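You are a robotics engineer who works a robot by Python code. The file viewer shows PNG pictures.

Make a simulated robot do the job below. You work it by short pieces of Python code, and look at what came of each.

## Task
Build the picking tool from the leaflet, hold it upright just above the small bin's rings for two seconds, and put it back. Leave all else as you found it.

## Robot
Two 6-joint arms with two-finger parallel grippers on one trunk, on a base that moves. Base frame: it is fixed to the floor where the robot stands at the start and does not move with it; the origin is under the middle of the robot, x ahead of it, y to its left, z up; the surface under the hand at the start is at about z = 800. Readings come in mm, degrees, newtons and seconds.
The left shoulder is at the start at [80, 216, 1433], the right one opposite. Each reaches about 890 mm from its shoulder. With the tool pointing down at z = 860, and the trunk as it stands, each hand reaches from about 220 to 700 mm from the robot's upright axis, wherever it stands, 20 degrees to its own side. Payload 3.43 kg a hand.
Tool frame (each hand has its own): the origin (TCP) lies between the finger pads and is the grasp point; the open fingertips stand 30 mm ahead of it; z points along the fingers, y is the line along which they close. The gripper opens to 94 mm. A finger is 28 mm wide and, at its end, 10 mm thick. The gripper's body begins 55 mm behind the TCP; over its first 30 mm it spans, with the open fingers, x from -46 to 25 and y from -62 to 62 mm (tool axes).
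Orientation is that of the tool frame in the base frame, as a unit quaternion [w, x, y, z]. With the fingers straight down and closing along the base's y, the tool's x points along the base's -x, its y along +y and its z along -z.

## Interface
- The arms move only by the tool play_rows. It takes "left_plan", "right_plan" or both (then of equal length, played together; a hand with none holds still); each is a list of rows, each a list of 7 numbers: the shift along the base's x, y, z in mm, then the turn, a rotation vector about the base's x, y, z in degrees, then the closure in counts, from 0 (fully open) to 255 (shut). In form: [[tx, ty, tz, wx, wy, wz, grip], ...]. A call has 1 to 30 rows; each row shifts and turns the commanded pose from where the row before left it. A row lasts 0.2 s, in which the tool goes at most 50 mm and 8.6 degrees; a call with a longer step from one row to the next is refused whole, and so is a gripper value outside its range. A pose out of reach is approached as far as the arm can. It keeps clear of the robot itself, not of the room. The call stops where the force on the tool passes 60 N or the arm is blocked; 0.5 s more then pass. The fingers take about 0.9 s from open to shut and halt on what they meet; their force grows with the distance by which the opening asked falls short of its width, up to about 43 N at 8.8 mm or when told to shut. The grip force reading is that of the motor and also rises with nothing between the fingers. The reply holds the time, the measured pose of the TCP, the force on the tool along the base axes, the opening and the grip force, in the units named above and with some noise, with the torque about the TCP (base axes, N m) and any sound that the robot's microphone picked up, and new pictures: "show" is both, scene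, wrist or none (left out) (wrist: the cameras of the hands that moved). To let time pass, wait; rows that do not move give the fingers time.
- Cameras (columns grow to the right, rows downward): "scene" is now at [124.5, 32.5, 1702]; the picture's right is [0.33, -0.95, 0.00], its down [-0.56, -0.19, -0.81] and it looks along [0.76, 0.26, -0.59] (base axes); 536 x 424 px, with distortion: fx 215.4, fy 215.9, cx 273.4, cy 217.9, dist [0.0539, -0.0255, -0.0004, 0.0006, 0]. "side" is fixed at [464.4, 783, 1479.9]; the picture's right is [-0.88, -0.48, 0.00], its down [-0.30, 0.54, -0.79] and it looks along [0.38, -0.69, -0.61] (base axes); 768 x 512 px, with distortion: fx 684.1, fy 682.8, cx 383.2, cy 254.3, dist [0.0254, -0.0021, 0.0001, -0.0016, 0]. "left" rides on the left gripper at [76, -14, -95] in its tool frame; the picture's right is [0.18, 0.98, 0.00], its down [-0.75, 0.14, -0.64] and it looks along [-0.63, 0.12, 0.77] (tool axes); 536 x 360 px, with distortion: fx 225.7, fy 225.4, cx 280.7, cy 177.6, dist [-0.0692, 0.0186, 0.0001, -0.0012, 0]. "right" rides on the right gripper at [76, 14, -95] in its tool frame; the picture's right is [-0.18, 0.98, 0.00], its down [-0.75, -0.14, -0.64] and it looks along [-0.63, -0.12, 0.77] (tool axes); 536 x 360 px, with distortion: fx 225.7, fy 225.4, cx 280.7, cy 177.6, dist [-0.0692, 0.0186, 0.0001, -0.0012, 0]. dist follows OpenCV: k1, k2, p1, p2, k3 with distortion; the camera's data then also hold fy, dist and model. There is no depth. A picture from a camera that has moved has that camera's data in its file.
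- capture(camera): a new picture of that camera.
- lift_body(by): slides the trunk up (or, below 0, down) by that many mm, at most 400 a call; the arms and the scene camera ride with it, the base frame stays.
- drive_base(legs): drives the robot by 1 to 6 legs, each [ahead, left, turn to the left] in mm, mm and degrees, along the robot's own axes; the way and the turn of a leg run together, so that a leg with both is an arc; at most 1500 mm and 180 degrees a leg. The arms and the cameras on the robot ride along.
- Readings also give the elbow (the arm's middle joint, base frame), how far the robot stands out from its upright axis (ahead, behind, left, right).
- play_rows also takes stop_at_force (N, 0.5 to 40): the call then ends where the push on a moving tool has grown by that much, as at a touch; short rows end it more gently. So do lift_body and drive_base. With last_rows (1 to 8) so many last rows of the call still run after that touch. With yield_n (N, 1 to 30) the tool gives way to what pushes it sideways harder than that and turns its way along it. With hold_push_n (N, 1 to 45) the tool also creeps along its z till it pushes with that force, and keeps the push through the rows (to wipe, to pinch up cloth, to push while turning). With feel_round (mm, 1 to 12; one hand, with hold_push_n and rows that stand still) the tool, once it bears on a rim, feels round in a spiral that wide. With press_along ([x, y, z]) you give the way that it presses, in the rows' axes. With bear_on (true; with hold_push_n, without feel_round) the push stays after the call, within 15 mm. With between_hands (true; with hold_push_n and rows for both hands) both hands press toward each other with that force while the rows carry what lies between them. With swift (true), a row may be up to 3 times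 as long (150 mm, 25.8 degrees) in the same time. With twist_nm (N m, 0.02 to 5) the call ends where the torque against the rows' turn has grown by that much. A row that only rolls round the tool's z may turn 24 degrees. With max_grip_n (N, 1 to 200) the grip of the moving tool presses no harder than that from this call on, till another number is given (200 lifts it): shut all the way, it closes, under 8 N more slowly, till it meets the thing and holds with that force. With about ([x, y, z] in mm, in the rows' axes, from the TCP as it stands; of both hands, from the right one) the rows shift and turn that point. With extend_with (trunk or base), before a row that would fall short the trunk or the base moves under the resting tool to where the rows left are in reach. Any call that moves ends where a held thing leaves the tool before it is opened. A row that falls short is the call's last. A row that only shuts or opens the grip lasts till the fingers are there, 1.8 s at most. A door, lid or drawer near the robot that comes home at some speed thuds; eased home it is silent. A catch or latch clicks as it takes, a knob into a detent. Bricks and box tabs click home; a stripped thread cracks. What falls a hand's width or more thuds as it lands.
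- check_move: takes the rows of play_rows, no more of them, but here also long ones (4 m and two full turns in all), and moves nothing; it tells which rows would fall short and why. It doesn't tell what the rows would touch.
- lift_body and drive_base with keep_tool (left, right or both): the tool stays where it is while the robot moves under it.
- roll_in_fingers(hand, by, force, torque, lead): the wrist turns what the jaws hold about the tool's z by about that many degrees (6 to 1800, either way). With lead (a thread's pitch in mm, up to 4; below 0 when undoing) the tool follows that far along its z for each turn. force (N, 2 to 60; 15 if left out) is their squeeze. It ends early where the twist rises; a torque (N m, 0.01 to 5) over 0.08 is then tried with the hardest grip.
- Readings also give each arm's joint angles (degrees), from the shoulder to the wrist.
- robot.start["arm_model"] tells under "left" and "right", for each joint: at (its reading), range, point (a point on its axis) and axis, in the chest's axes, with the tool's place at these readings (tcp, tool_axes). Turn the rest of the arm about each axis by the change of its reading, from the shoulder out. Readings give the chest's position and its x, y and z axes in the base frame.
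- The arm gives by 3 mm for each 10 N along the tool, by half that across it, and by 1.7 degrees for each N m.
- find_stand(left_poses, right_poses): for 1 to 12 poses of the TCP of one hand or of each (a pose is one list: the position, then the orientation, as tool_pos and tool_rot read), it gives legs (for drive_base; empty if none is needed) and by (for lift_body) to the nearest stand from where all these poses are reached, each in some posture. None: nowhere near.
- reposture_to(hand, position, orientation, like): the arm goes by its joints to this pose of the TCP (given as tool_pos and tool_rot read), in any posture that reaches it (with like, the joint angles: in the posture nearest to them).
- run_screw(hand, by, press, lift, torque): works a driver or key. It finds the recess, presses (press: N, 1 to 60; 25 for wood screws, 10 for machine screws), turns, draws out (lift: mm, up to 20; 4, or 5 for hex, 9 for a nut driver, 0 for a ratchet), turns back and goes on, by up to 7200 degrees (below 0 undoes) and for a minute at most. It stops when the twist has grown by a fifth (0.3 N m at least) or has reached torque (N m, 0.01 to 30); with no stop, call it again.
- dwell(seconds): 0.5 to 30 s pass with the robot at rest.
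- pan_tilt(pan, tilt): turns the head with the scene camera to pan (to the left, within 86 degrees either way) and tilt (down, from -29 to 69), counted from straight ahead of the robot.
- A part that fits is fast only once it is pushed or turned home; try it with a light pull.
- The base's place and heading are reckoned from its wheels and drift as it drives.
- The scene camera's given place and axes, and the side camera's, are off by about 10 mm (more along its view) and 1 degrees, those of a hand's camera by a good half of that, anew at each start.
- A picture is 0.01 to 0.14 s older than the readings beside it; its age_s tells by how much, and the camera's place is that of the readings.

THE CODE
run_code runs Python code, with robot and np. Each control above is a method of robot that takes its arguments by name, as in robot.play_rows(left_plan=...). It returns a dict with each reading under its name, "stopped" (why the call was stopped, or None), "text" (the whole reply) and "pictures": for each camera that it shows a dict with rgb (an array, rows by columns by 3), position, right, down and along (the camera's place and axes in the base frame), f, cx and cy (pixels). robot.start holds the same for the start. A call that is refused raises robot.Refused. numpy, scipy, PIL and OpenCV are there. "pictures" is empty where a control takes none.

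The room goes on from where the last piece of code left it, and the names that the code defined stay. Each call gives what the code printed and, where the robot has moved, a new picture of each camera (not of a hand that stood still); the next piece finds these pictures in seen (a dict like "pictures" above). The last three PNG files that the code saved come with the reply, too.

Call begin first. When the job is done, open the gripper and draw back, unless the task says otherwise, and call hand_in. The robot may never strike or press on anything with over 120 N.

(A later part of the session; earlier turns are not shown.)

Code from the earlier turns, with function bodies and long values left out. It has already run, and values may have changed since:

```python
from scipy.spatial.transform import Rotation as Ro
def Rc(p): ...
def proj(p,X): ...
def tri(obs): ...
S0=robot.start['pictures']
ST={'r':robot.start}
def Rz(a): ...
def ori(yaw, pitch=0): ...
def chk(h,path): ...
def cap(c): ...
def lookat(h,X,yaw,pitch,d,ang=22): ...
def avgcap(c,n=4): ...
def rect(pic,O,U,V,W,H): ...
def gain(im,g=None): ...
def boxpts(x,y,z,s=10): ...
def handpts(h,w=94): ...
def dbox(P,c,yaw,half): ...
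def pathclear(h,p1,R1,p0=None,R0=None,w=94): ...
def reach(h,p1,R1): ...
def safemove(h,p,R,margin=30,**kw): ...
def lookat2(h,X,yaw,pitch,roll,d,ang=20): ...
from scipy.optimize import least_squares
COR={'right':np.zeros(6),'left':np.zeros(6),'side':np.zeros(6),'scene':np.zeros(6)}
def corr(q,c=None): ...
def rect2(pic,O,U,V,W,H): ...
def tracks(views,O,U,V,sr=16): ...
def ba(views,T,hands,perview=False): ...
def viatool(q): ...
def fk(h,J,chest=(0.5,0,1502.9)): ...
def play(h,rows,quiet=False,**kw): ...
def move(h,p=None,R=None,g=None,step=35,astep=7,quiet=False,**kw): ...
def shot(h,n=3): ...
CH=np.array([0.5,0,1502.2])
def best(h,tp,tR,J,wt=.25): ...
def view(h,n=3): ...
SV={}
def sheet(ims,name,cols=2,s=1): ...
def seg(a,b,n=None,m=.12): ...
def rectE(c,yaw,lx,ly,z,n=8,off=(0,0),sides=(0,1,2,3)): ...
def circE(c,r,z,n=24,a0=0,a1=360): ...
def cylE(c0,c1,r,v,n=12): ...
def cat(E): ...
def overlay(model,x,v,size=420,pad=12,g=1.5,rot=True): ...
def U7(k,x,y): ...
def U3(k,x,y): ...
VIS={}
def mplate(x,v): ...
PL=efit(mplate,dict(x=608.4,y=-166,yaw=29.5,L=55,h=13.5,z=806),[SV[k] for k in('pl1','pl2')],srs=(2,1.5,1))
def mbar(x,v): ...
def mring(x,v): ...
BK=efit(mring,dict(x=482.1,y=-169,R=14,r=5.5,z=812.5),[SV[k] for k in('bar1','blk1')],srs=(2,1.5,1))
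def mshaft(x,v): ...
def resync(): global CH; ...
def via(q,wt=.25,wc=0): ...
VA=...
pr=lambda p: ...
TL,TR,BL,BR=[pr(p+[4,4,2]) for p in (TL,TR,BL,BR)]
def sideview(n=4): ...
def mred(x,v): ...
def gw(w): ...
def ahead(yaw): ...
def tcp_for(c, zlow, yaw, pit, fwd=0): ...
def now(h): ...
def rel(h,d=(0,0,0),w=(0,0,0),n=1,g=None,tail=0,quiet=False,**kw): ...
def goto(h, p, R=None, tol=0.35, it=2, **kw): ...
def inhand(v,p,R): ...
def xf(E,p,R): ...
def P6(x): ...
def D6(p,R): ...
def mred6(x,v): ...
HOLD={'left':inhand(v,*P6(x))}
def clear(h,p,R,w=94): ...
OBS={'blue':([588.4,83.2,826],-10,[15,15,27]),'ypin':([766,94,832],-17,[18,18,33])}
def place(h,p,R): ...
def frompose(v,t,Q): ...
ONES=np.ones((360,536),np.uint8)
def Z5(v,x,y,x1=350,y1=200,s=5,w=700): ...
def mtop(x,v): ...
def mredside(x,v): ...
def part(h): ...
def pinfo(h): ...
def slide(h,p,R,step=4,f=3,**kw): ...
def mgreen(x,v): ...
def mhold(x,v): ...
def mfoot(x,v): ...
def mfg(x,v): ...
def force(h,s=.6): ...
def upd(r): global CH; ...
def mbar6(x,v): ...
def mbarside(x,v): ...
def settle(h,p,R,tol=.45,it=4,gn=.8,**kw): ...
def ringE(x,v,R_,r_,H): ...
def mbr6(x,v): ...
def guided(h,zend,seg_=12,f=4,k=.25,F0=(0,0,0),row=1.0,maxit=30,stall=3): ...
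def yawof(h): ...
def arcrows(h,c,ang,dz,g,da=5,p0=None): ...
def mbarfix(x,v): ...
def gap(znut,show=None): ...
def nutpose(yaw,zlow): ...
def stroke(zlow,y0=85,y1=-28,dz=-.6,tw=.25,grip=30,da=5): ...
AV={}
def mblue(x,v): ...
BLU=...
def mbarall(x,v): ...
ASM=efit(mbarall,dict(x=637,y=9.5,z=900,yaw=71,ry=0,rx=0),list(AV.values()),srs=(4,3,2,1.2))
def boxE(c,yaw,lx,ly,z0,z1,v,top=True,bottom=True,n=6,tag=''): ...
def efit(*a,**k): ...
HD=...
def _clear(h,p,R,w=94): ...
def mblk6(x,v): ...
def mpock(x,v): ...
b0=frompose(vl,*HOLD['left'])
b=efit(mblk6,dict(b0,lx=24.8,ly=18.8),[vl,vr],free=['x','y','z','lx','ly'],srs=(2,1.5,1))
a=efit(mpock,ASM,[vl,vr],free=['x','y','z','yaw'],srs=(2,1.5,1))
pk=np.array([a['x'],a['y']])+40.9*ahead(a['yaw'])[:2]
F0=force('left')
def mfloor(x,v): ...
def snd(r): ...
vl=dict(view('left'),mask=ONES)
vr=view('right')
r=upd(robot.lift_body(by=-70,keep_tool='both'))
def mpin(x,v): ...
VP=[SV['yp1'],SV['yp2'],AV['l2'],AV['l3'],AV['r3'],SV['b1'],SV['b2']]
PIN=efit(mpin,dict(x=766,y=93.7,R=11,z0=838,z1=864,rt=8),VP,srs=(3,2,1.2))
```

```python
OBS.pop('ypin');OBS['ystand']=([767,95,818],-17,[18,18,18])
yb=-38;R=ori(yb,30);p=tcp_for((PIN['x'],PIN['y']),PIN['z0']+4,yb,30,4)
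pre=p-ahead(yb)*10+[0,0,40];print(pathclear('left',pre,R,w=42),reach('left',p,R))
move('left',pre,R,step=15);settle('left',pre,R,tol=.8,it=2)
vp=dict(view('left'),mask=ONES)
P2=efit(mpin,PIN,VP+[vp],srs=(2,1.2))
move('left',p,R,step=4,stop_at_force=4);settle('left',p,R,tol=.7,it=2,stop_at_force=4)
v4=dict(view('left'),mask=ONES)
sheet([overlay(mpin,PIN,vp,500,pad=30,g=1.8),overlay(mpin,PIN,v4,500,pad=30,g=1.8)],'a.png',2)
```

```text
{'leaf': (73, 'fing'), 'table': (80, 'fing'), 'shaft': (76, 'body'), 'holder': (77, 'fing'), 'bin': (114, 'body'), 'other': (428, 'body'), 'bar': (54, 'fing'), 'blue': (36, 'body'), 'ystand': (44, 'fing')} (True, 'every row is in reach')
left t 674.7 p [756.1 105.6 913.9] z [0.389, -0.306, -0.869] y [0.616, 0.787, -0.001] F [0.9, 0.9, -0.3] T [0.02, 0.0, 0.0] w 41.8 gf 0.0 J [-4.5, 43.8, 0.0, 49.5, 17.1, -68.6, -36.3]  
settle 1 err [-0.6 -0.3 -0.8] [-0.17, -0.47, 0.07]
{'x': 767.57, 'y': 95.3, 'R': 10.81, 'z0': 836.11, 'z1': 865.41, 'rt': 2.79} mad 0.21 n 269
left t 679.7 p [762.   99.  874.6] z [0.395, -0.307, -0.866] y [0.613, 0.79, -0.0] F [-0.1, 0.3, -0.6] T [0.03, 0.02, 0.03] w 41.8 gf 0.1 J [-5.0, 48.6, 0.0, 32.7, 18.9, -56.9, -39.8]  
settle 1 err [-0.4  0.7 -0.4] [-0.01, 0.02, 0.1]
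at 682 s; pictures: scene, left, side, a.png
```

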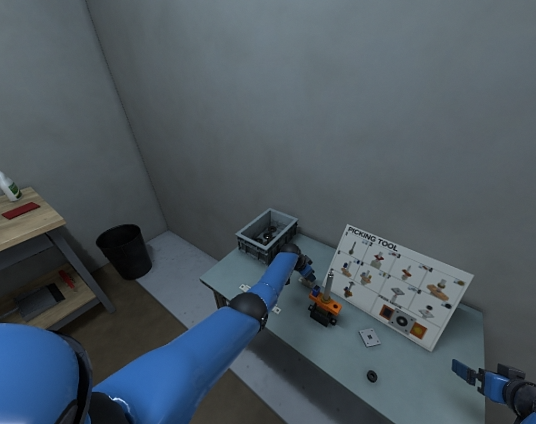

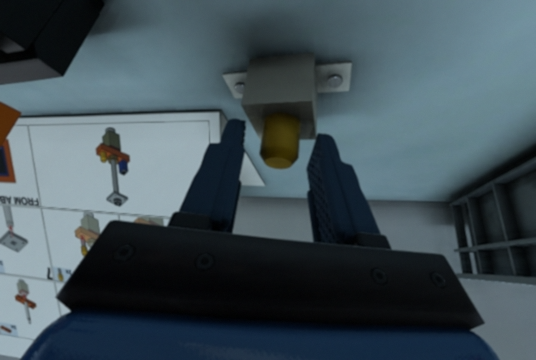

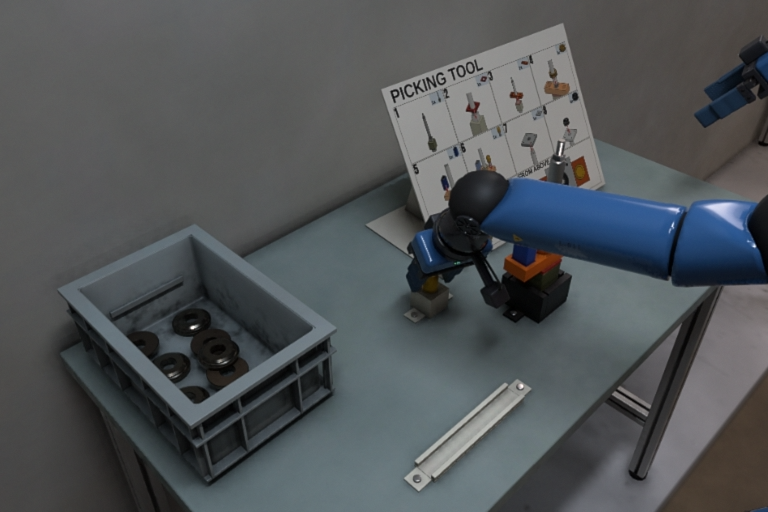

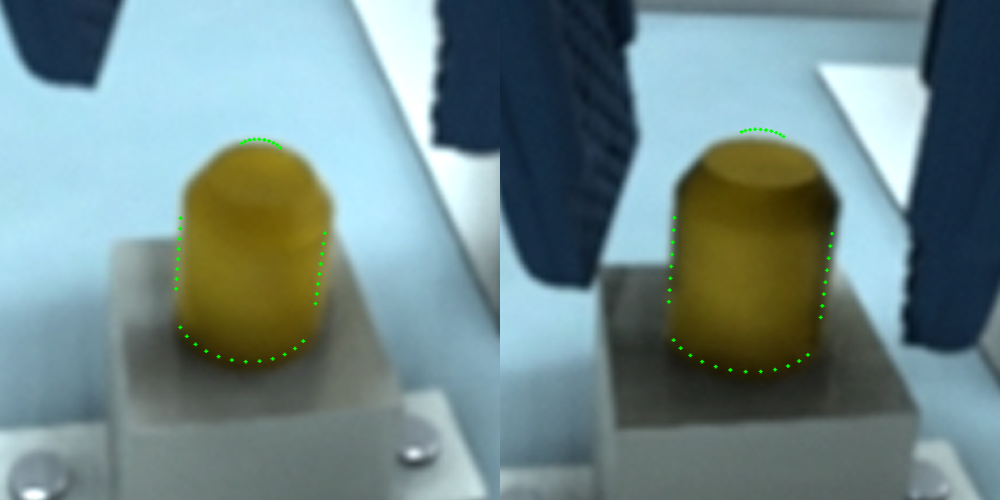

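```python
rel('left',g=gw(28),quiet=True)
rel('left',g=255,max_grip_n=200);print(force('left'))
v5=dict(view('left'),mask=ONES)
t,Q=inhand(v5,[PIN['x'],PIN['y'],PIN['z0']],Rz(yb));print(t);t[1]=0;HOLD['left']=(t,Q)
r=rel('left',(0,0,20),n=14,stop_at_force=8);print(force('left'))
if not r['stopped']: r=rel('left',(0,0,30),n=10,stop_at_force=8);print(force('left'))
vl=dict(view('left',5),mask=ONES)
sheet([gain(vl['rgb'][50:190,220:340][::-1,::-1],2.2)],'a.png',1,7)
```

```text
left t 683.6 p [761.9 100.3 874. ] z [0.39, -0.312, -0.866] y [0.624, 0.782, -0.001] F [0.4, -0.8, -0.8] T [-0.01, 0.0, -0.02] w 21.0 gf 42.7 J [-4.9, 48.5, 0.0, 32.9, 19.2, -57.2, -40.5]  
[-0.1  0.1 -0.1]
[12.1 -0.7 35.1]
left t 688.0 p [761.8 100.2 892.4] z [0.39, -0.312, -0.866] y [0.624, 0.782, -0.001] F [-0.6, -0.6, -0.3] T [-0.02, -0.01, 0.0] w 21.0 gf 43.0 J [-5.0, 46.6, 0.0, 40.2, 18.2, -62.3, -38.4]  
[ 0.2  0.4 -0.4]
left t 691.0 p [761.9  97.7 922.8] z [0.389, -0.312, -0.867] y [0.622, 0.783, -0.002] F [0.8, 0.1, -0.3] T [-0.01, 0.02, -0.03] w 21.1 gf 43.3 J [-5.0, 45.6, 0.0, 47.5, 17.2, -68.4, -36.2]  
[-0.5 -0.1 -0.5]
at 692 s; pictures: scene, left, side, a.png
```

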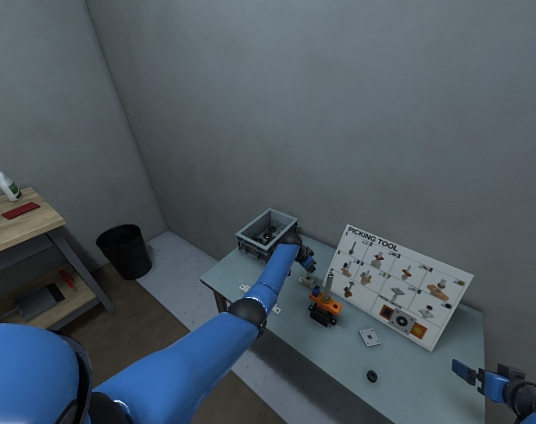

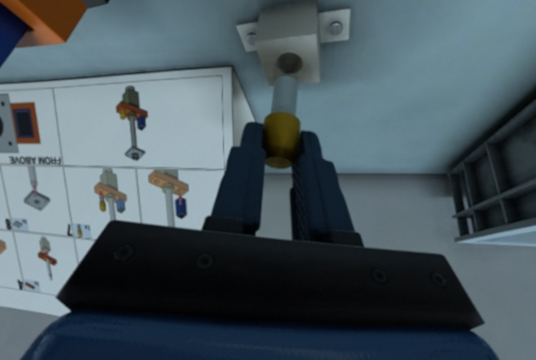

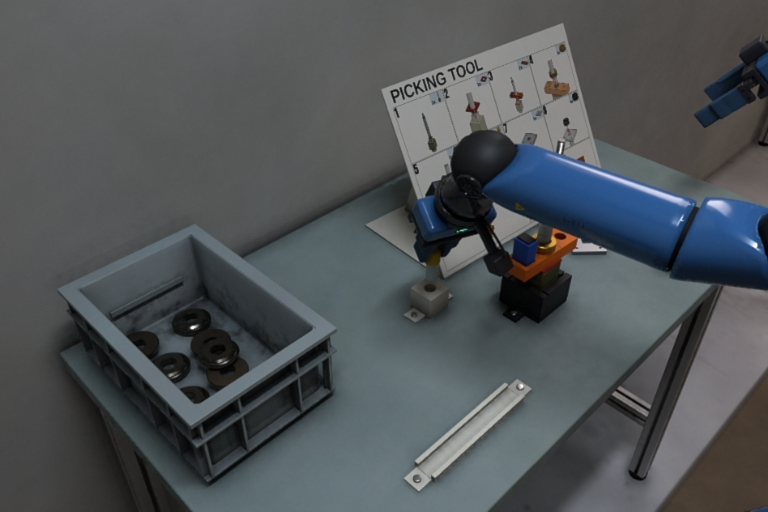

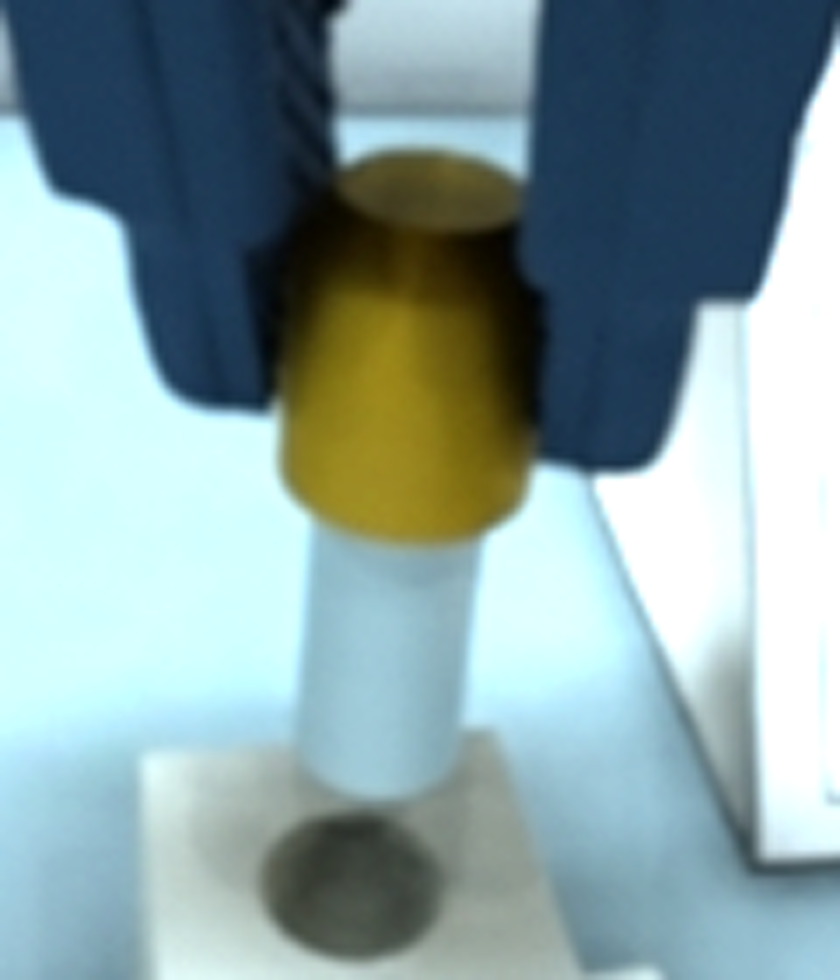

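```python
HOLE=np.array([ASM['x'],ASM['y']])-40.9*ahead(68.6)[:2];print(HOLE)
def safemove(h,p,R,margin=30,**kw):
    c=pathclear(h,p,R,w=ST['r'][h+'_grip_width'])
    if min(v[0] for v in c.values())<margin: print('SKIP clearance',c); return False
    ok,t=reach(h,p,R)
    if not ok: print('SKIP',t[:200]); return False
    move(h,p,R,**kw); return True
ok=True
for p,R in [([735,130,1020],ori(-38,30)),([590,150,1020],ori(-20,33)),([520,30,1015],ori(15,33)),place('left',[590,-60,950],Rz(47)),place('left',[*HOLE,945],Rz(47))]:
    ok=ok and safemove('left',p,R,margin=8,step=25)
if ok:
    p,R=place('left',[*HOLE,933],Rz(47));move('left',p,R,step=3,stop_at_force=3);settle('left',p,R,tol=.7,it=2,stop_at_force=3)
vl=dict(view('left'),mask=ONES)
q=avgcap('side',4);q['hand']='side'
sheet([gain(vl['rgb'][20:180,200:360][::-1,::-1],1.8),gain(q['rgb'][150:310,480:640],1.5)],'a.png',2,5)
```

```text
[622.1 -28.5]
left t 693.8 p [ 735.9  129.3 1020.9] z [0.395, -0.307, -0.866] y [0.614, 0.789, 0.0] F [0.0, 0.0, 0.5] T [-0.02, -0.02, -0.01] w 21.1 gf 43.3 J [-2.4, 41.9, 0.0, 72.2, 16.9, -88.9, -32.1]  
left t 695.8 p [ 590.5  150.5 1018.6] z [0.509, -0.184, -0.841] y [0.344, 0.939, 0.003] F [0.6, 0.9, -0.3] T [0.0, 0.0, -0.01] w 21.1 gf 43.2 J [-4.0, 17.2, 0.0, 113.5, 8.6, -98.7, -12.5]  
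left t 697.9 p [ 519.8   29.5 1015.1] z [0.522, 0.14, -0.842] y [-0.257, 0.967, 0.001] F [0.0, -0.8, 0.0] T [0.0, 0.05, 0.02] w 21.1 gf 43.3 J [-32.9, 15.4, 0.0, 115.5, -24.7, -106.2, 35.5]  
left t 699.9 p [583.6 -67.2 986.5] z [0.346, 0.364, -0.865] y [-0.724, 0.69, 0.001] F [0.2, 0.2, -1.1] T [0.01, -0.04, 0.03] w 21.1 gf 42.5 J [-39.5, 37.8, 0.0, 73.3, -31.4, -106.2, 75.6]  
SKIP clearance {'leaf': (159, 'fing'), 'table': (149, 'fing'), 'shaft': (7, 'fing'), 'holder': (96, 'fing'), 'bin': (341, 'fing'), 'other': (118, 'cam'), 'bar': (49, 'fing'), 'blue': (52, 'fing'), 'ystand': (193, 'fing')}
at 700 s; pictures: scene, left, side, a.png
```

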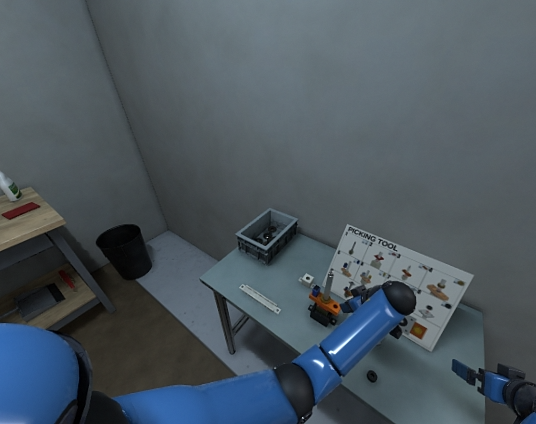

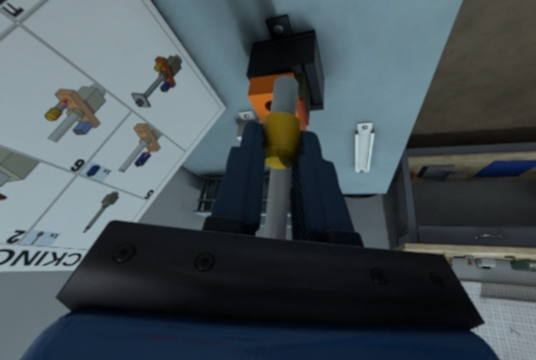

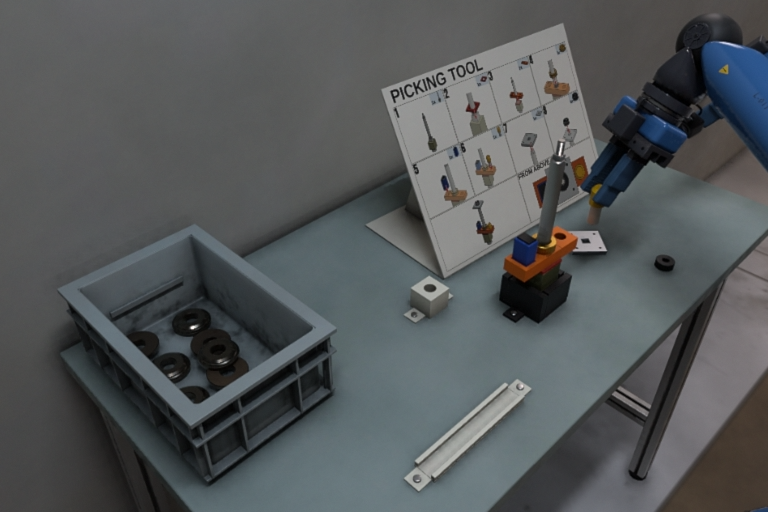

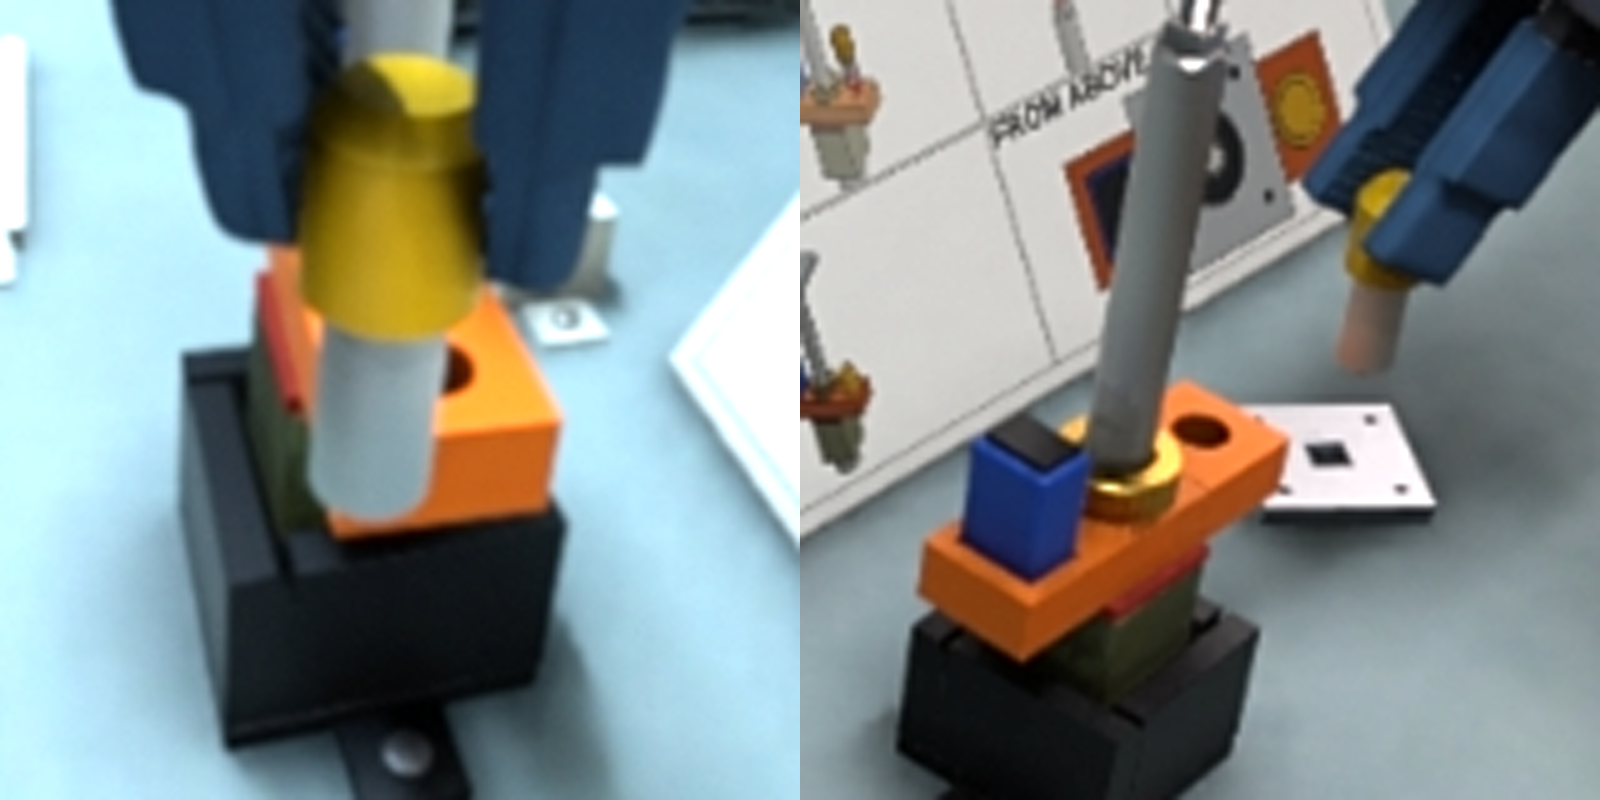

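```python
qs=avgcap('side',6);qs['hand']='side';COR['side']=np.zeros(6)
S0s=dict(S0['side'],hand='side')
VV=[via(q) for q in VA[:10]]+[S0s]
T=tracks(VV,TL,TR-TL,BL-TL,sr=30)
T=[t for t in T if any(o[0]==10 for o in t)];print(len(T))
pts=[];uv=[]
for t in T:
    X_,e=tri([(corr(VV[j]),u,v) for j,u,v in t if j<10]) if len(t)>=4 else (None,None)
    if X_ is not None: pts.append(X_);uv.append([o[1:] for o in t if o[0]==10][0])
pts=np.array(pts);uv=np.array(uv)
s=least_squares(lambda c:np.r_[(proj(corr(S0s,c),pts)-uv).ravel(),c/[10,10,15,1,1,1]*.2],np.zeros(6),loss='soft_l1',f_scale=.3);print(s.x.round(2),np.abs(s.fun).mean());COR['side']=s.x
p,R=place('left',[*HOLE,945],Rz(47));move('left',p,R,step=5,stop_at_force=3)
p,R=place('left',[*HOLE,932],Rz(47));move('left',p,R,step=3,stop_at_force=3);settle('left',p,R,tol=.7,it=2,stop_at_force=3)
vl=dict(view('left'),mask=ONES);vs=sideview(6)
def mshank(x,v):
    c=(x['x'],x['y']);cl=v['position'][:2]-c;a=VIS.setdefault(('p',id(v)),np.degrees(np.arctan2(cl[1],cl[0])))
    return cylE([*c,x['z']-x['L']+2],[*c,x['z']-9],x['r'],v,10)+circE(c,x['r'],x['z']-x['L'],12,a-70,a+80)+circE(c,11,x['z'],12,a-70,a+80)
def mhole(x,v):
    p,Q=P6(x)
    E=rectE((0,0),0,115.5,37.8,0,8,sides=(2,))+[seg((-57,s*18.9,0),(-30,s*18.9,0),6) for s in(1,-1)]
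    if v['hand']=='left': E+=rectE((0,0),0,115.5,37.8,-20,8,sides=(2,))+[seg((-57.75,s*18.9,0),(-57.75,s*18.9,-20),6) for s in(1,-1)]+circE((-40.9,0),8.3,0,12,80,260)
    else: E+=circE((-40.9,0),8.3,0,12,20,250)+[seg((-57.75,18.9,0),(-57.75,18.9,-20),6),seg((-57,18.9,-20),(57,18.9,-20),14),seg((57.75,18.9,-20),(57.75,-18.9,-20)),seg((57.75,18.9,0),(57.75,-18.9,0)),seg((57.75,-18.9,0),(57.75,-18.9,-20),5)]
    return xf(E,p,Q)
b0=frompose(vl,*HOLD['left']);print(b0)
b=efit(mshank,dict(x=b0['x'],y=b0['y'],z=b0['z'],L=26,r=7.8),[vl,vs],srs=(3,2,1.2))
a=efit(mhole,ASM,[vl,vs],free=['x','y','z','yaw'],srs=(3,2,1.2))
pk=np.array([a['x'],a['y']])-40.9*ahead(a['yaw'])[:2];print('hole',pk,'offset',pk-[b['x'],b['y']])
sheet([overlay(mshank,b,vl,g=1.5),overlay(mshank,b,vs,g=1.5),overlay(mhole,a,vl),overlay(mhole,a,vs)],'a.png',4)
```

```text
0
Traceback (most recent call last):
  File "code71", line 12, in <module>
    s=least_squares(lambda c:np.r_[(proj(corr(S0s,c),pts)-uv).ravel(),c/[10,10,15,1,1,1]*.2],np.zeros(6),loss='soft_l1',f_scale=.3);print(s.x.round(2),np.abs(s.fun).mean());COR['side']=s.x
  File "code71", line 12, in <lambda>
    s=least_squares(lambda c:np.r_[(proj(corr(S0s,c),pts)-uv).ravel(),c/[10,10,15,1,1,1]*.2],np.zeros(6),loss='soft_l1',f_scale=.3);print(s.x.round(2),np.abs(s.fun).mean());COR['side']=s.x
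                                    ~~~~^^^^^^^^^^^^^^^^^
  File "code2", line 14, in proj
    c=(X-p['position'])@Rc(p).T
       ~^~~~~~~~~~~~~~
ValueError: operands could not be broadcast together with shapes (1,0) (3,)
at 700 s; pictures: none, as the robot has not moved
```

```python
def mside(x,v):
    E=mplate(PL,v)+mred(dict(x=738.2,y=432.3,yaw=43.3,L=44,h=23.4,z=804),v)+mring(dict(x=525.6,y=-43.7,R=17.8,r=10.6,z=812),v)+mhold(HD,v)+mblue(BLU,v)+cylE([637,9.5,920],[637,9.5,1035],9.6,v,20)+mpin(PIN,v)[:3]+circE((BK['x'],BK['y']),14,812.5,12,170,320)
    c=np.array([x[k] for k in'abcdef']);M=Ro.from_matrix(Rc(v).T);o2=v['position']+M.apply(c[:3]);M2=M*Ro.from_rotvec(np.radians(c[3:]));Q=M*M2.inv()
    return [(Q.apply(P-o2)+v['position'],Q.apply(T_)) for P,T_ in E]
cs=efit(mside,dict(zip('abcdef',[0.]*6)),[S0s],srs=(4,3,2,1.5,1),prior=dict(a=10,b=10,c=15,d=1,e=1,f=1))
COR['side']=np.array([cs[k] for k in'abcdef'])
sheet([overlay(mside,cs,S0s,1000)],'b.png',1)
p,R=place('left',[*HOLE,945],Rz(47));move('left',p,R,step=5,stop_at_force=3)
p,R=place('left',[*HOLE,932],Rz(47));move('left',p,R,step=3,stop_at_force=3);settle('left',p,R,tol=.7,it=2,stop_at_force=3)
vl=dict(view('left'),mask=ONES);vs=sideview(6)
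def mshank(x,v):
    c=(x['x'],x['y']);cl=v['position'][:2]-c;a=VIS.setdefault(('p',id(v)),np.degrees(np.arctan2(cl[1],cl[0])))
    return cylE([*c,x['z']-x['L']+2],[*c,x['z']-9],x['r'],v,10)+circE(c,x['r'],x['z']-x['L'],12,a-70,a+80)+circE(c,11,x['z'],12,a-70,a+80)
def mhole(x,v):
    p,Q=P6(x)
    E=rectE((0,0),0,115.5,37.8,0,8,sides=(2,))+[seg((-57,s*18.9,0),(-30,s*18.9,0),6) for s in(1,-1)]
    if v['hand']=='left': E+=rectE((0,0),0,115.5,37.8,-20,8,sides=(2,))+[seg((-57.75,s*18.9,0),(-57.75,s*18.9,-20),6) for s in(1,-1)]+circE((-40.9,0),8.3,0,12,80,260)
    else: E+=circE((-40.9,0),8.3,0,12,20,250)+[seg((-57.75,18.9,0),(-57.75,18.9,-20),6),seg((-57,18.9,-20),(57,18.9,-20),14),seg((57.75,18.9,-20),(57.75,-18.9,-20)),seg((57.75,18.9,0),(57.75,-18.9,0)),seg((57.75,-18.9,0),(57.75,-18.9,-20),5)]
    return xf(E,p,Q)
b0=frompose(vl,*HOLD['left']);print(b0)
b=efit(mshank,dict(x=b0['x'],y=b0['y'],z=b0['z'],L=26,r=7.8),[vl,vs],srs=(3,2,1.2))
a=efit(mhole,ASM,[vl,vs],free=['x','y','z','yaw'],srs=(3,2,1.2))
pk=np.array([a['x'],a['y']])-40.9*ahead(a['yaw'])[:2];print('hole',pk,'offset',pk-[b['x'],b['y']])
sheet([overlay(mshank,b,vl,g=1.5),overlay(mshank,b,vs,g=1.5),overlay(mhole,a,vl),overlay(mhole,a,vs)],'a.png',4)
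```

```text
{'a': -0.79, 'b': -4.28, 'c': -4.55, 'd': -0.25, 'e': -0.08, 'f': 0.08} mad 0.13 n 305
left t 703.2 p [617.6 -34.  982.6] z [0.344, 0.365, -0.865] y [-0.724, 0.69, 0.004] F [-0.3, -0.1, -0.6] T [-0.01, -0.02, 0.01] w 21.1 gf 43.2 J [-34.8, 39.0, 0.0, 70.3, -30.5, -102.4, 72.6]  
left t 705.0 p [618.1 -31.7 969.9] z [0.344, 0.365, -0.865] y [-0.724, 0.69, 0.004] F [0.0, -0.3, 0.7] T [-0.01, 0.01, 0.04] w 21.1 gf 43.0 J [-34.7, 38.4, 0.0, 69.0, -30.3, -100.8, 73.5]  
settle 1 err [-0.3 -0.8  0. ] [0.2, -0.05, -0.27]
{'x': np.float64(621.8689407417154), 'y': np.float64(-29.160528524391154), 'z': np.float64(932.0224517171941), 'yaw': np.float64(46.80383303965997), 'ry': np.float64(-0.1596421715813192), 'rx': np.float64(0.04671004631023094)}
{'x': 622.22, 'y': -29.71, 'z': 931.41, 'L': 27.61, 'r': 8.21} mad 0.19 n 84
{'x': 637.42, 'y': 8.6, 'z': 899.51, 'yaw': 69.83, 'ry': 0.24, 'rx': 0.34} mad 0.26 n 121
hole [623.3 -29.8] offset [ 1.1 -0.1]
at 707 s; pictures: scene, left, side, b.png, a.png
```

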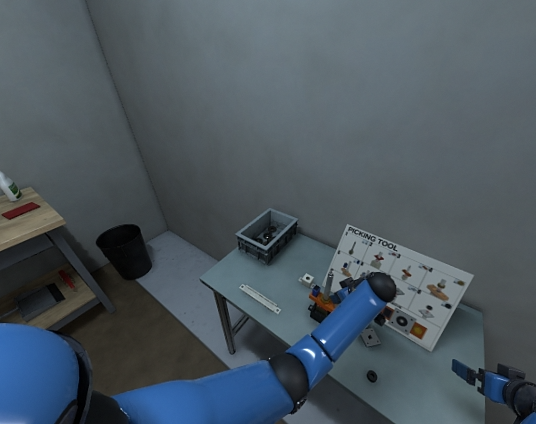

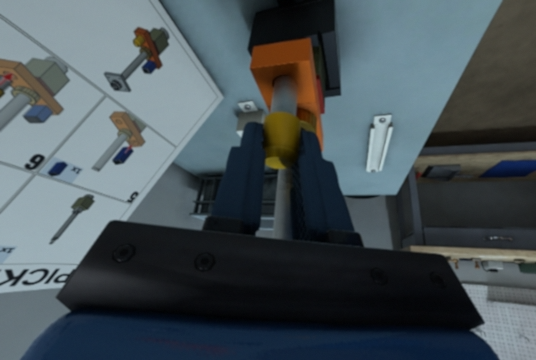

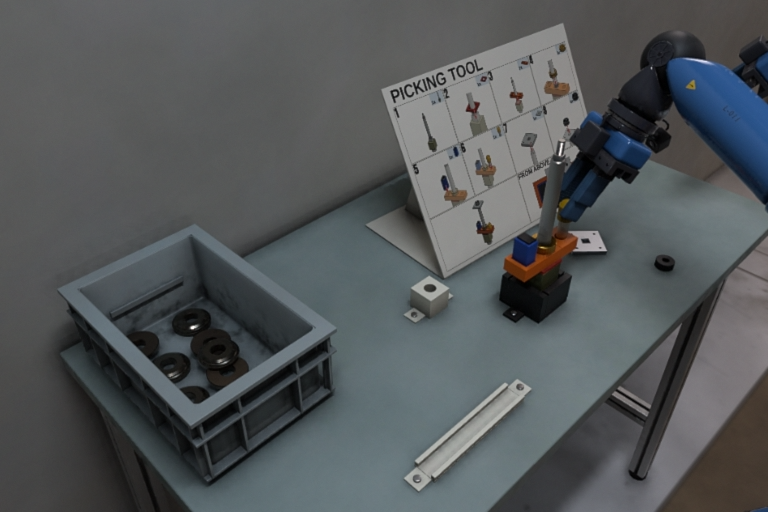

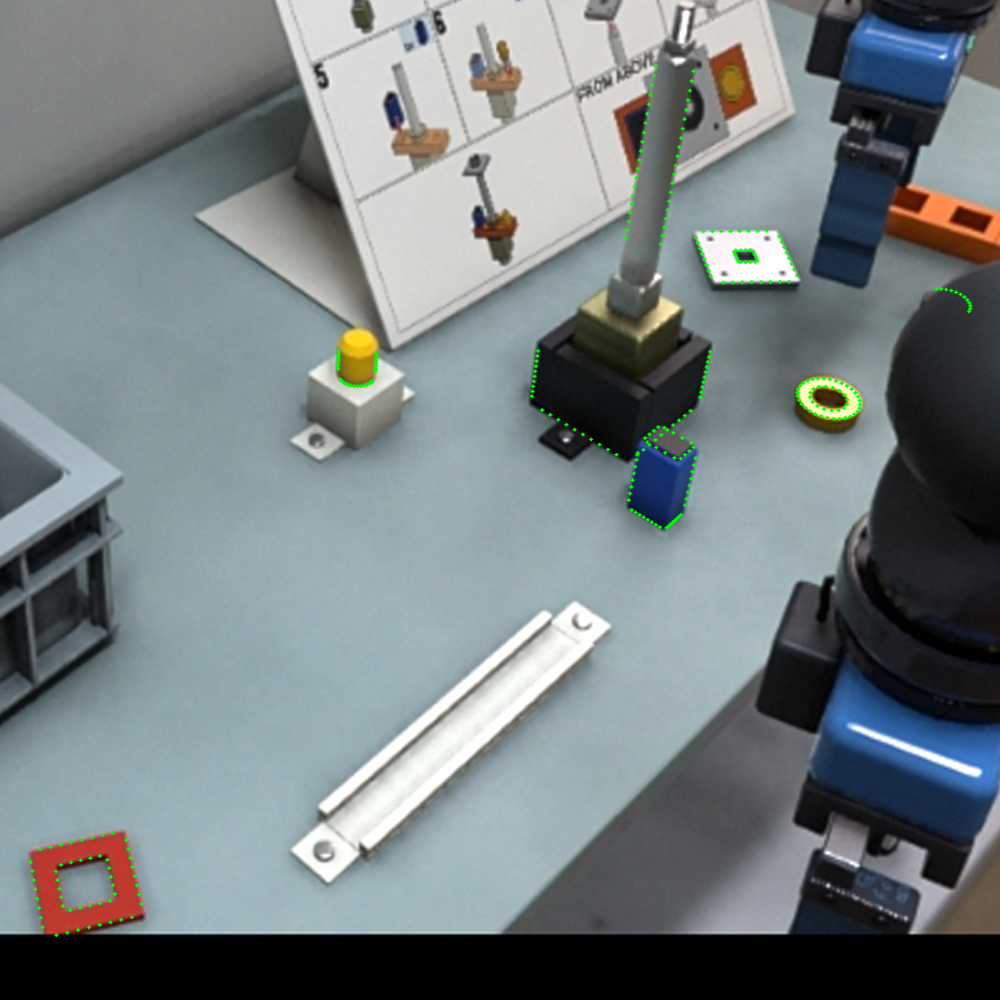

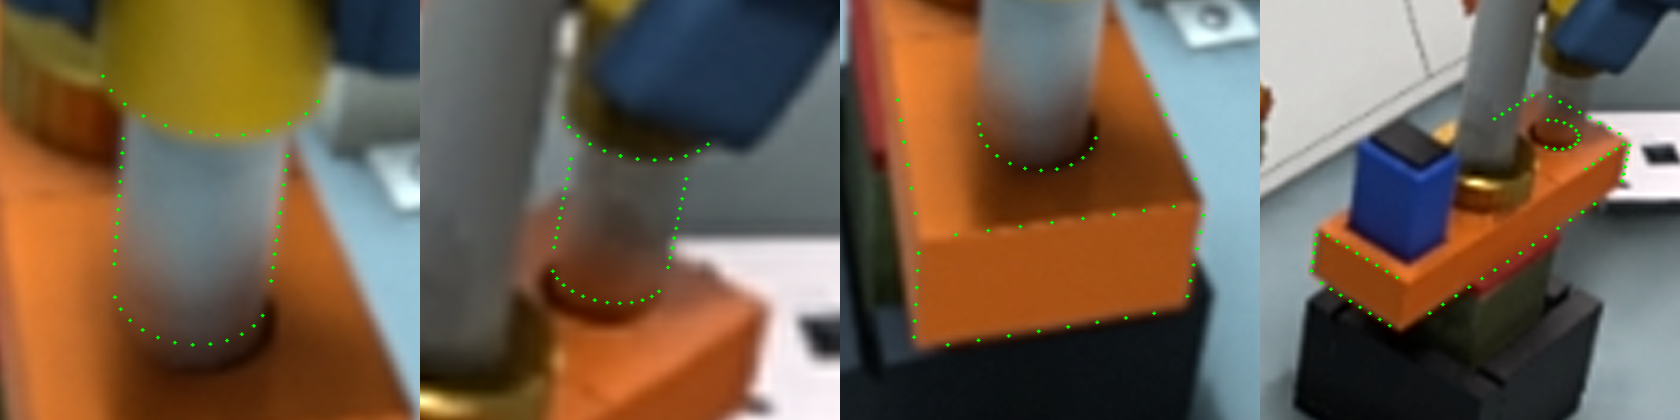

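```python
F0=force('left');print(F0)
rel('left',(0.7,-0.3,-.5),n=2,tail=2,stop_at_force=3);pinfo('left')
print(guided('left',899,seg_=6,row=.6,F0=F0,f=4,stall=3))
vl=dict(view('left'),mask=ONES);vs=sideview()
sheet([gain(vl['rgb'][40:180,210:350][::-1,::-1],1.8),gain(vs['rgb'][160:300,490:630],1.5)],'a.png',2,5)
```

```text
[ 0.7 -0.4  1.2]
left t 708.6 p [617.6 -35.4 970.2] z [0.345, 0.362, -0.866] y [-0.723, 0.69, 0.0] F [1.2, -0.7, 0.7] T [-0.04, -0.06, -0.03] w 21.1 gf 42.9 J [-34.9, 38.4, 0.0, 69.1, -30.4, -100.9, 73.6]  
   part [622.  -29.6 932.1] [46.8, -0.15, 0.13]
[622.2 -28.9 924.8] F [-0.5  0.2 -1.9] T [-0.01, -0.06, 0.0]  []
[621.6 -28.2 919.2] F [ 1.5  0.1 -1.3] T [-0.04, -0.1, 0.0]  []
[623.2 -28.3 913.6] F [-0.9  0.  -1.7] T [-0.04, 0.01, 0.03]  []
[622.3 -28.3 908.1] F [-0.4  1.1 -1.6] T [0.02, -0.03, 0.03]  []
[621.9 -28.6 900.2] F [-0.3  0.7 -1.4] T [-0.1, -0.09, 0.02]  []
[622.4 -29.  900.6] F [-0.2  0.8  0.1] T [-0.07, -0.09, -0.03]  []
[622.4 -28.6 899.6] F [-0.9 -0.   3.7] T [-0.07, -0.05, 0.01]  []
(cmd resync)
[622.4 -28.3 901.5] F [ 0.1 -1.   0.4] T [-0.17, -0.12, -0.05] stop []
(cmd resync)
[622.4 -28.3 901.5] F [ 0.3 -1.4  0. ] T [-0.16, -0.06, -0.04] stop []
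[622.2 -29.1 900.9] F [0.5 1.  1.5] T [-0.05, -0.12, 0.02]  []
[622.7 -28.8 901.1] F [-0.8 -0.2  4. ] T [-0.05, -0.09, 0.03]  []
[622.1 -29.  900.8] F [ 1.  -0.2  5.3] T [-0.02, -0.06, -0.03]  []
(cmd resync)
[622.7 -29.1 900.7] F [-0.6  0.2  8.7] T [0.02, -0.05, 0.03]  []
[623.1 -29.3 901. ] F [-0.4  0.1  9.6] T [0.09, -0.01, 0.11]  []
(cmd resync)
[622.4 -28.8 901.8] F [-0.5  1.1  1.8] T [-0.02, -0.21, 0.02] stop []
(cmd resync)
[622.2 -28.2 901.6] F [-0.1  0.5  0.2] T [-0.05, -0.19, -0.02] stop []
(cmd resync)
[622.9 -28.8 902.2] F [-0.6  1.3 -0.1] T [0.06, -0.14, 0.03] stop []
stall
at 745 s; pictures: scene, left, side, a.png
```

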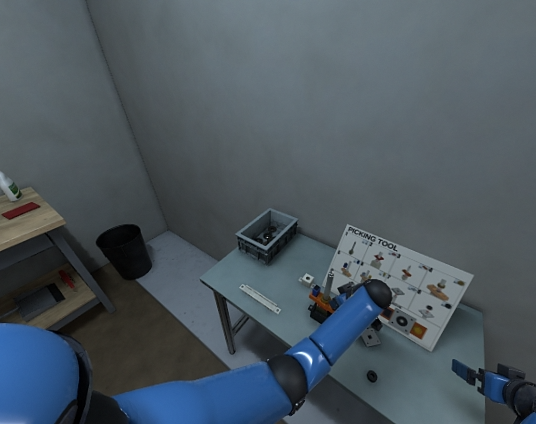

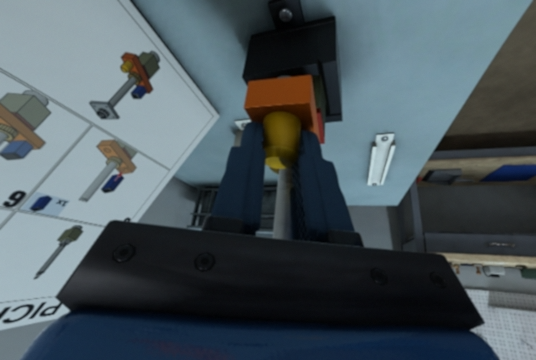

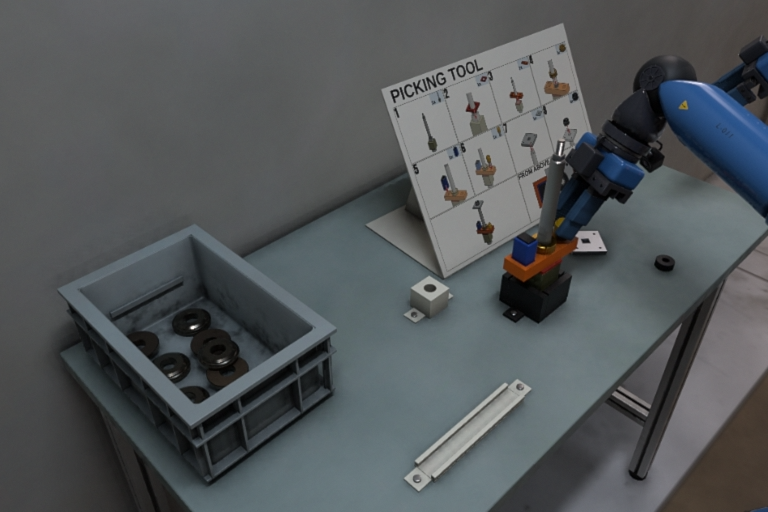

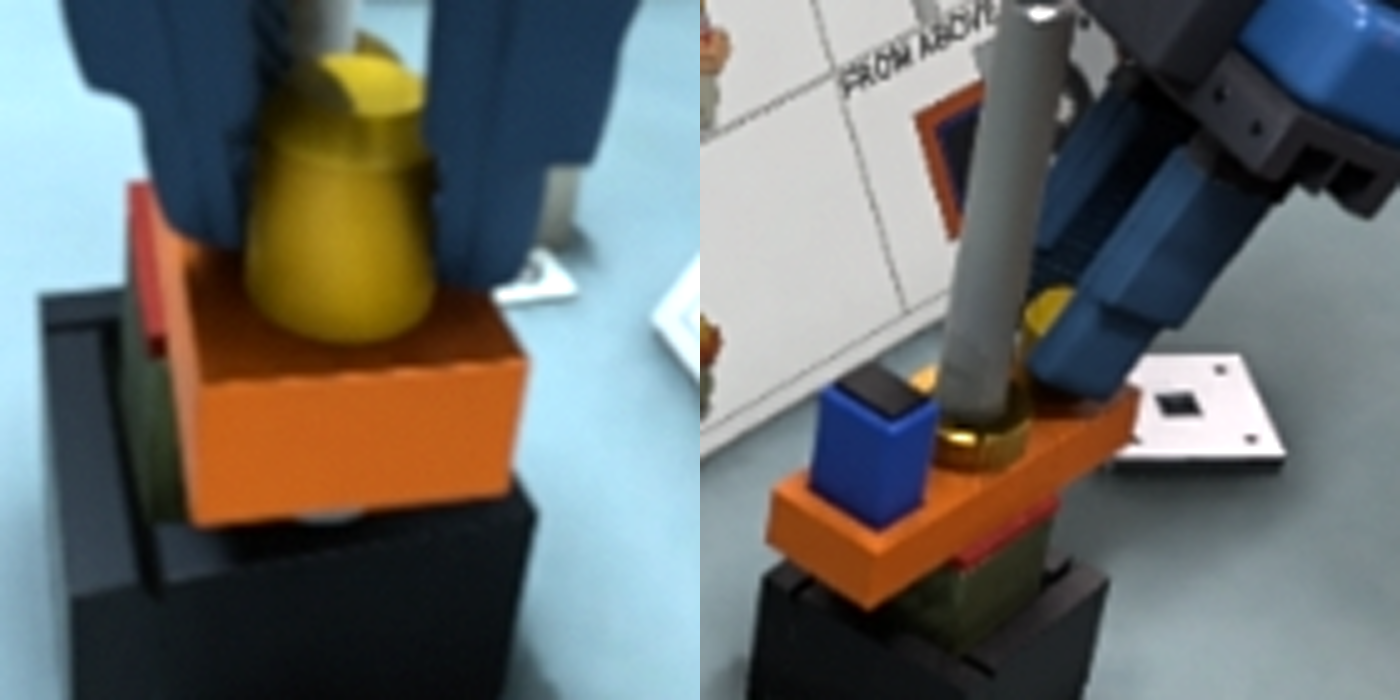

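```python
F0=np.array([0,0,-.4])
for i in range(12):
    r=rel('left',(0,0,-.9),n=2,tail=2,quiet=True);F=force('left',.5)-F0
    print(part('left')[0],F,ST['r']['left_ft_torque'],snd(r),snd(ST['r']))
    if F[2]>17 or snd(r): break
vl=dict(view('left'),mask=ONES);ims=[gain(vl['rgb'][40:180,210:350][::-1,::-1],1.8)]
for i in range(12):
    r=rel('left',(0,0,1.5),n=2,tail=2,quiet=True);F=force('left',.5)-F0
    print('up',part('left')[0],F,snd(r),snd(ST['r']))
    if F[2]<-2.5 or part('left')[0][2]>904: break
vl=dict(view('left'),mask=ONES);ims.append(gain(vl['rgb'][40:180,210:350][::-1,::-1],1.8))
sheet(ims,'a.png',2,5)
```

```text
[622.4 -28.4 902.1] [ 2.1 -0.4  1.3] [-0.01, -0.16, -0.03] [] []
[622.6 -28.6 901.3] [1.8 0.9 5.4] [0.01, -0.22, -0.05] [] []
[622.3 -28.4 900.9] [ 3.2 -0.4  7.1] [0.09, -0.15, -0.01] [] []
[623.6 -28.9 900.7] [ 0.2  0.8 10. ] [0.17, -0.06, 0.04] [] []
[623.4 -28.8 900.8] [ 0.3  0.4 12.2] [0.1, -0.09, 0.07] [] []
[623.4 -28.8 900.8] [ 0.4  0.3 11.4] [0.17, -0.11, 0.04] [] []
(cmd resync)
[623.7 -29.6 900.6] [-0.2  1.4 13.5] [0.23, -0.04, 0.11] [] []
[623.4 -29.4 900.7] [-0.5 -0.1 14.8] [0.22, -0.08, 0.11] [] []
[623.3 -29.  900.6] [-0.1 -1.  15. ] [0.17, -0.07, 0.04] [] []
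[624.  -29.8 901. ] [-1.6 -0.3 18.5] [0.27, 0.0, 0.08] [] []
up [623.5 -29.2 900.7] [ 0.1 -0.  14.8] [] []
up [623.  -29.5 900.7] [ 0.8 -1.4 13.1] [] []
up [622.6 -29.1 901. ] [ 1.7 -1.7 10.2] [] []
up [622.4 -28.9 901. ] [ 1.1 -0.7  6.7] [] []
up [621.7 -29.1 900.7] [1.9 0.4 4.9] [] []
up [622.6 -28.9 902.2] [ 0.8  0.8 -0.5] [] []
(cmd resync)
up [621.9 -28.8 902. ] [ 1.9  0.4 -1. ] [] []
up [622.  -28.6 902.4] [ 1.1  1.1 -5.6] [] []
at 772 s; pictures: scene, side, a.png
```

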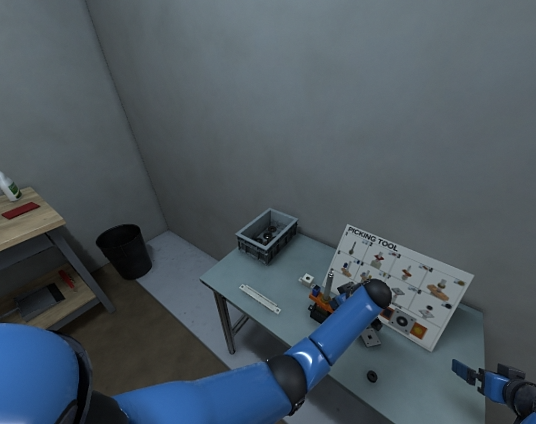

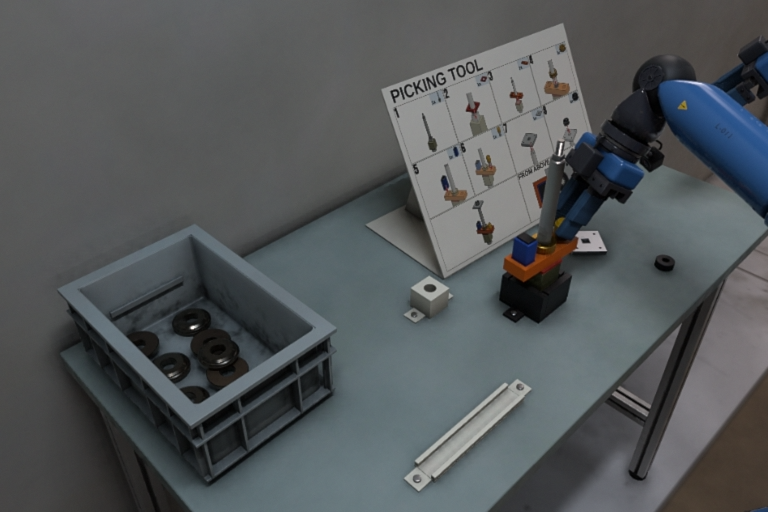

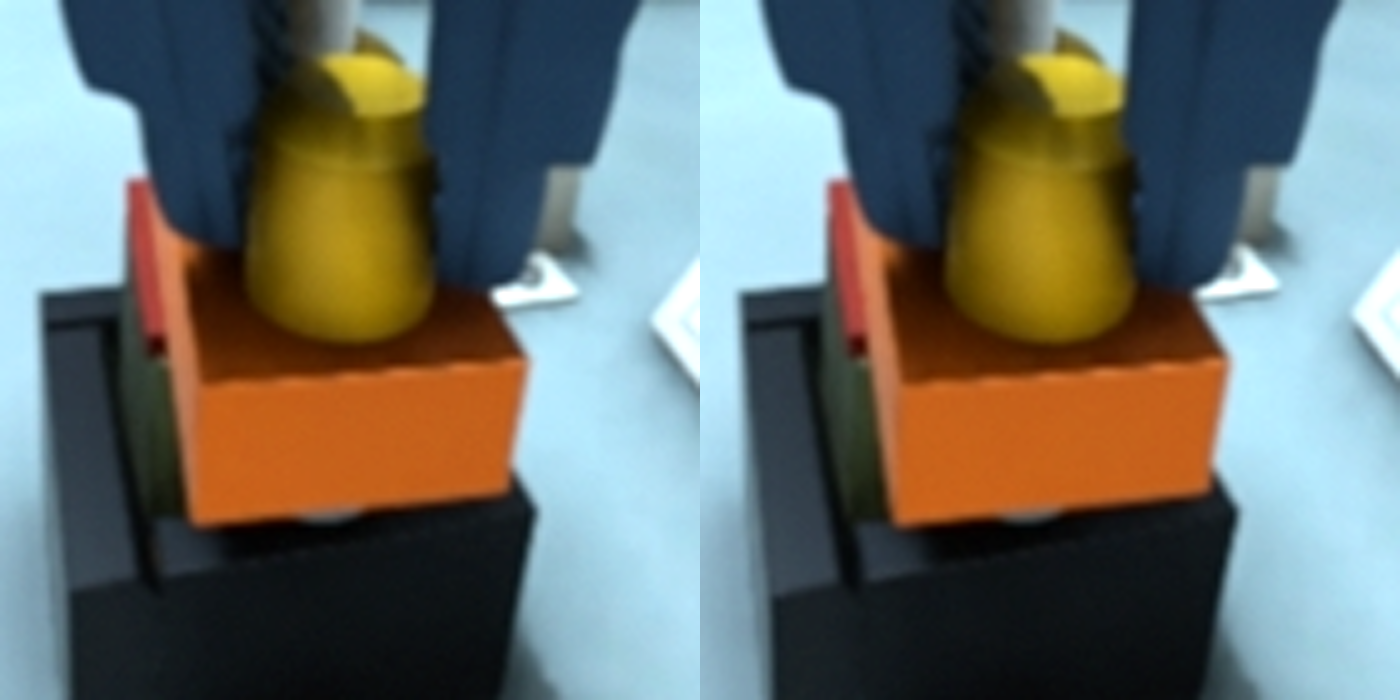

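```python
SOUNDS=[]
_upd=upd
def upd(r):
    for l in r['text'].split('\n'):
        if 'heard' in l: SOUNDS.append((r.get('time_s'),l));print('   >>>',r.get('time_s'),l)
    return _upd(r)
rel('left',(0,0,-1.5),n=2,tail=2,quiet=True);print(force('left'))
rel('left',g=gw(33),quiet=True)
rel('left',np.r_[(-ahead(47)*45)[:2],35],n=8,tail=1,stop_at_force=5)
vl=dict(view('left'),mask=ONES);vs=sideview()
sheet([gain(vl['rgb'][20:180,200:360][::-1,::-1],1.5),gain(vs['rgb'][160:320,480:640],1.5)],'a.png',2,5)
OBS['pin']=([622.5,-29,913],68,[11,11,14])
for p,R in [([520,30,1015],ori(15,33)),([540,170,1020],ori(-20,40)),([540,300,1020],ori(-20,45))]:
    safemove('left',p,R,margin=12,quiet=True)
```

```text
[ 2.3  1.5 -2.3]
left t 776.6 p [587.2 -67.  974.7] z [0.344, 0.36, -0.867] y [-0.724, 0.689, -0.001] F [0.2, -0.5, 0.8] T [0.0, 0.01, 0.0] w 33.2 gf 0.0 J [-39.2, 37.6, 0.0, 71.6, -30.8, -104.3, 76.5]
at 783 s; pictures: scene, left, side, a.png
```

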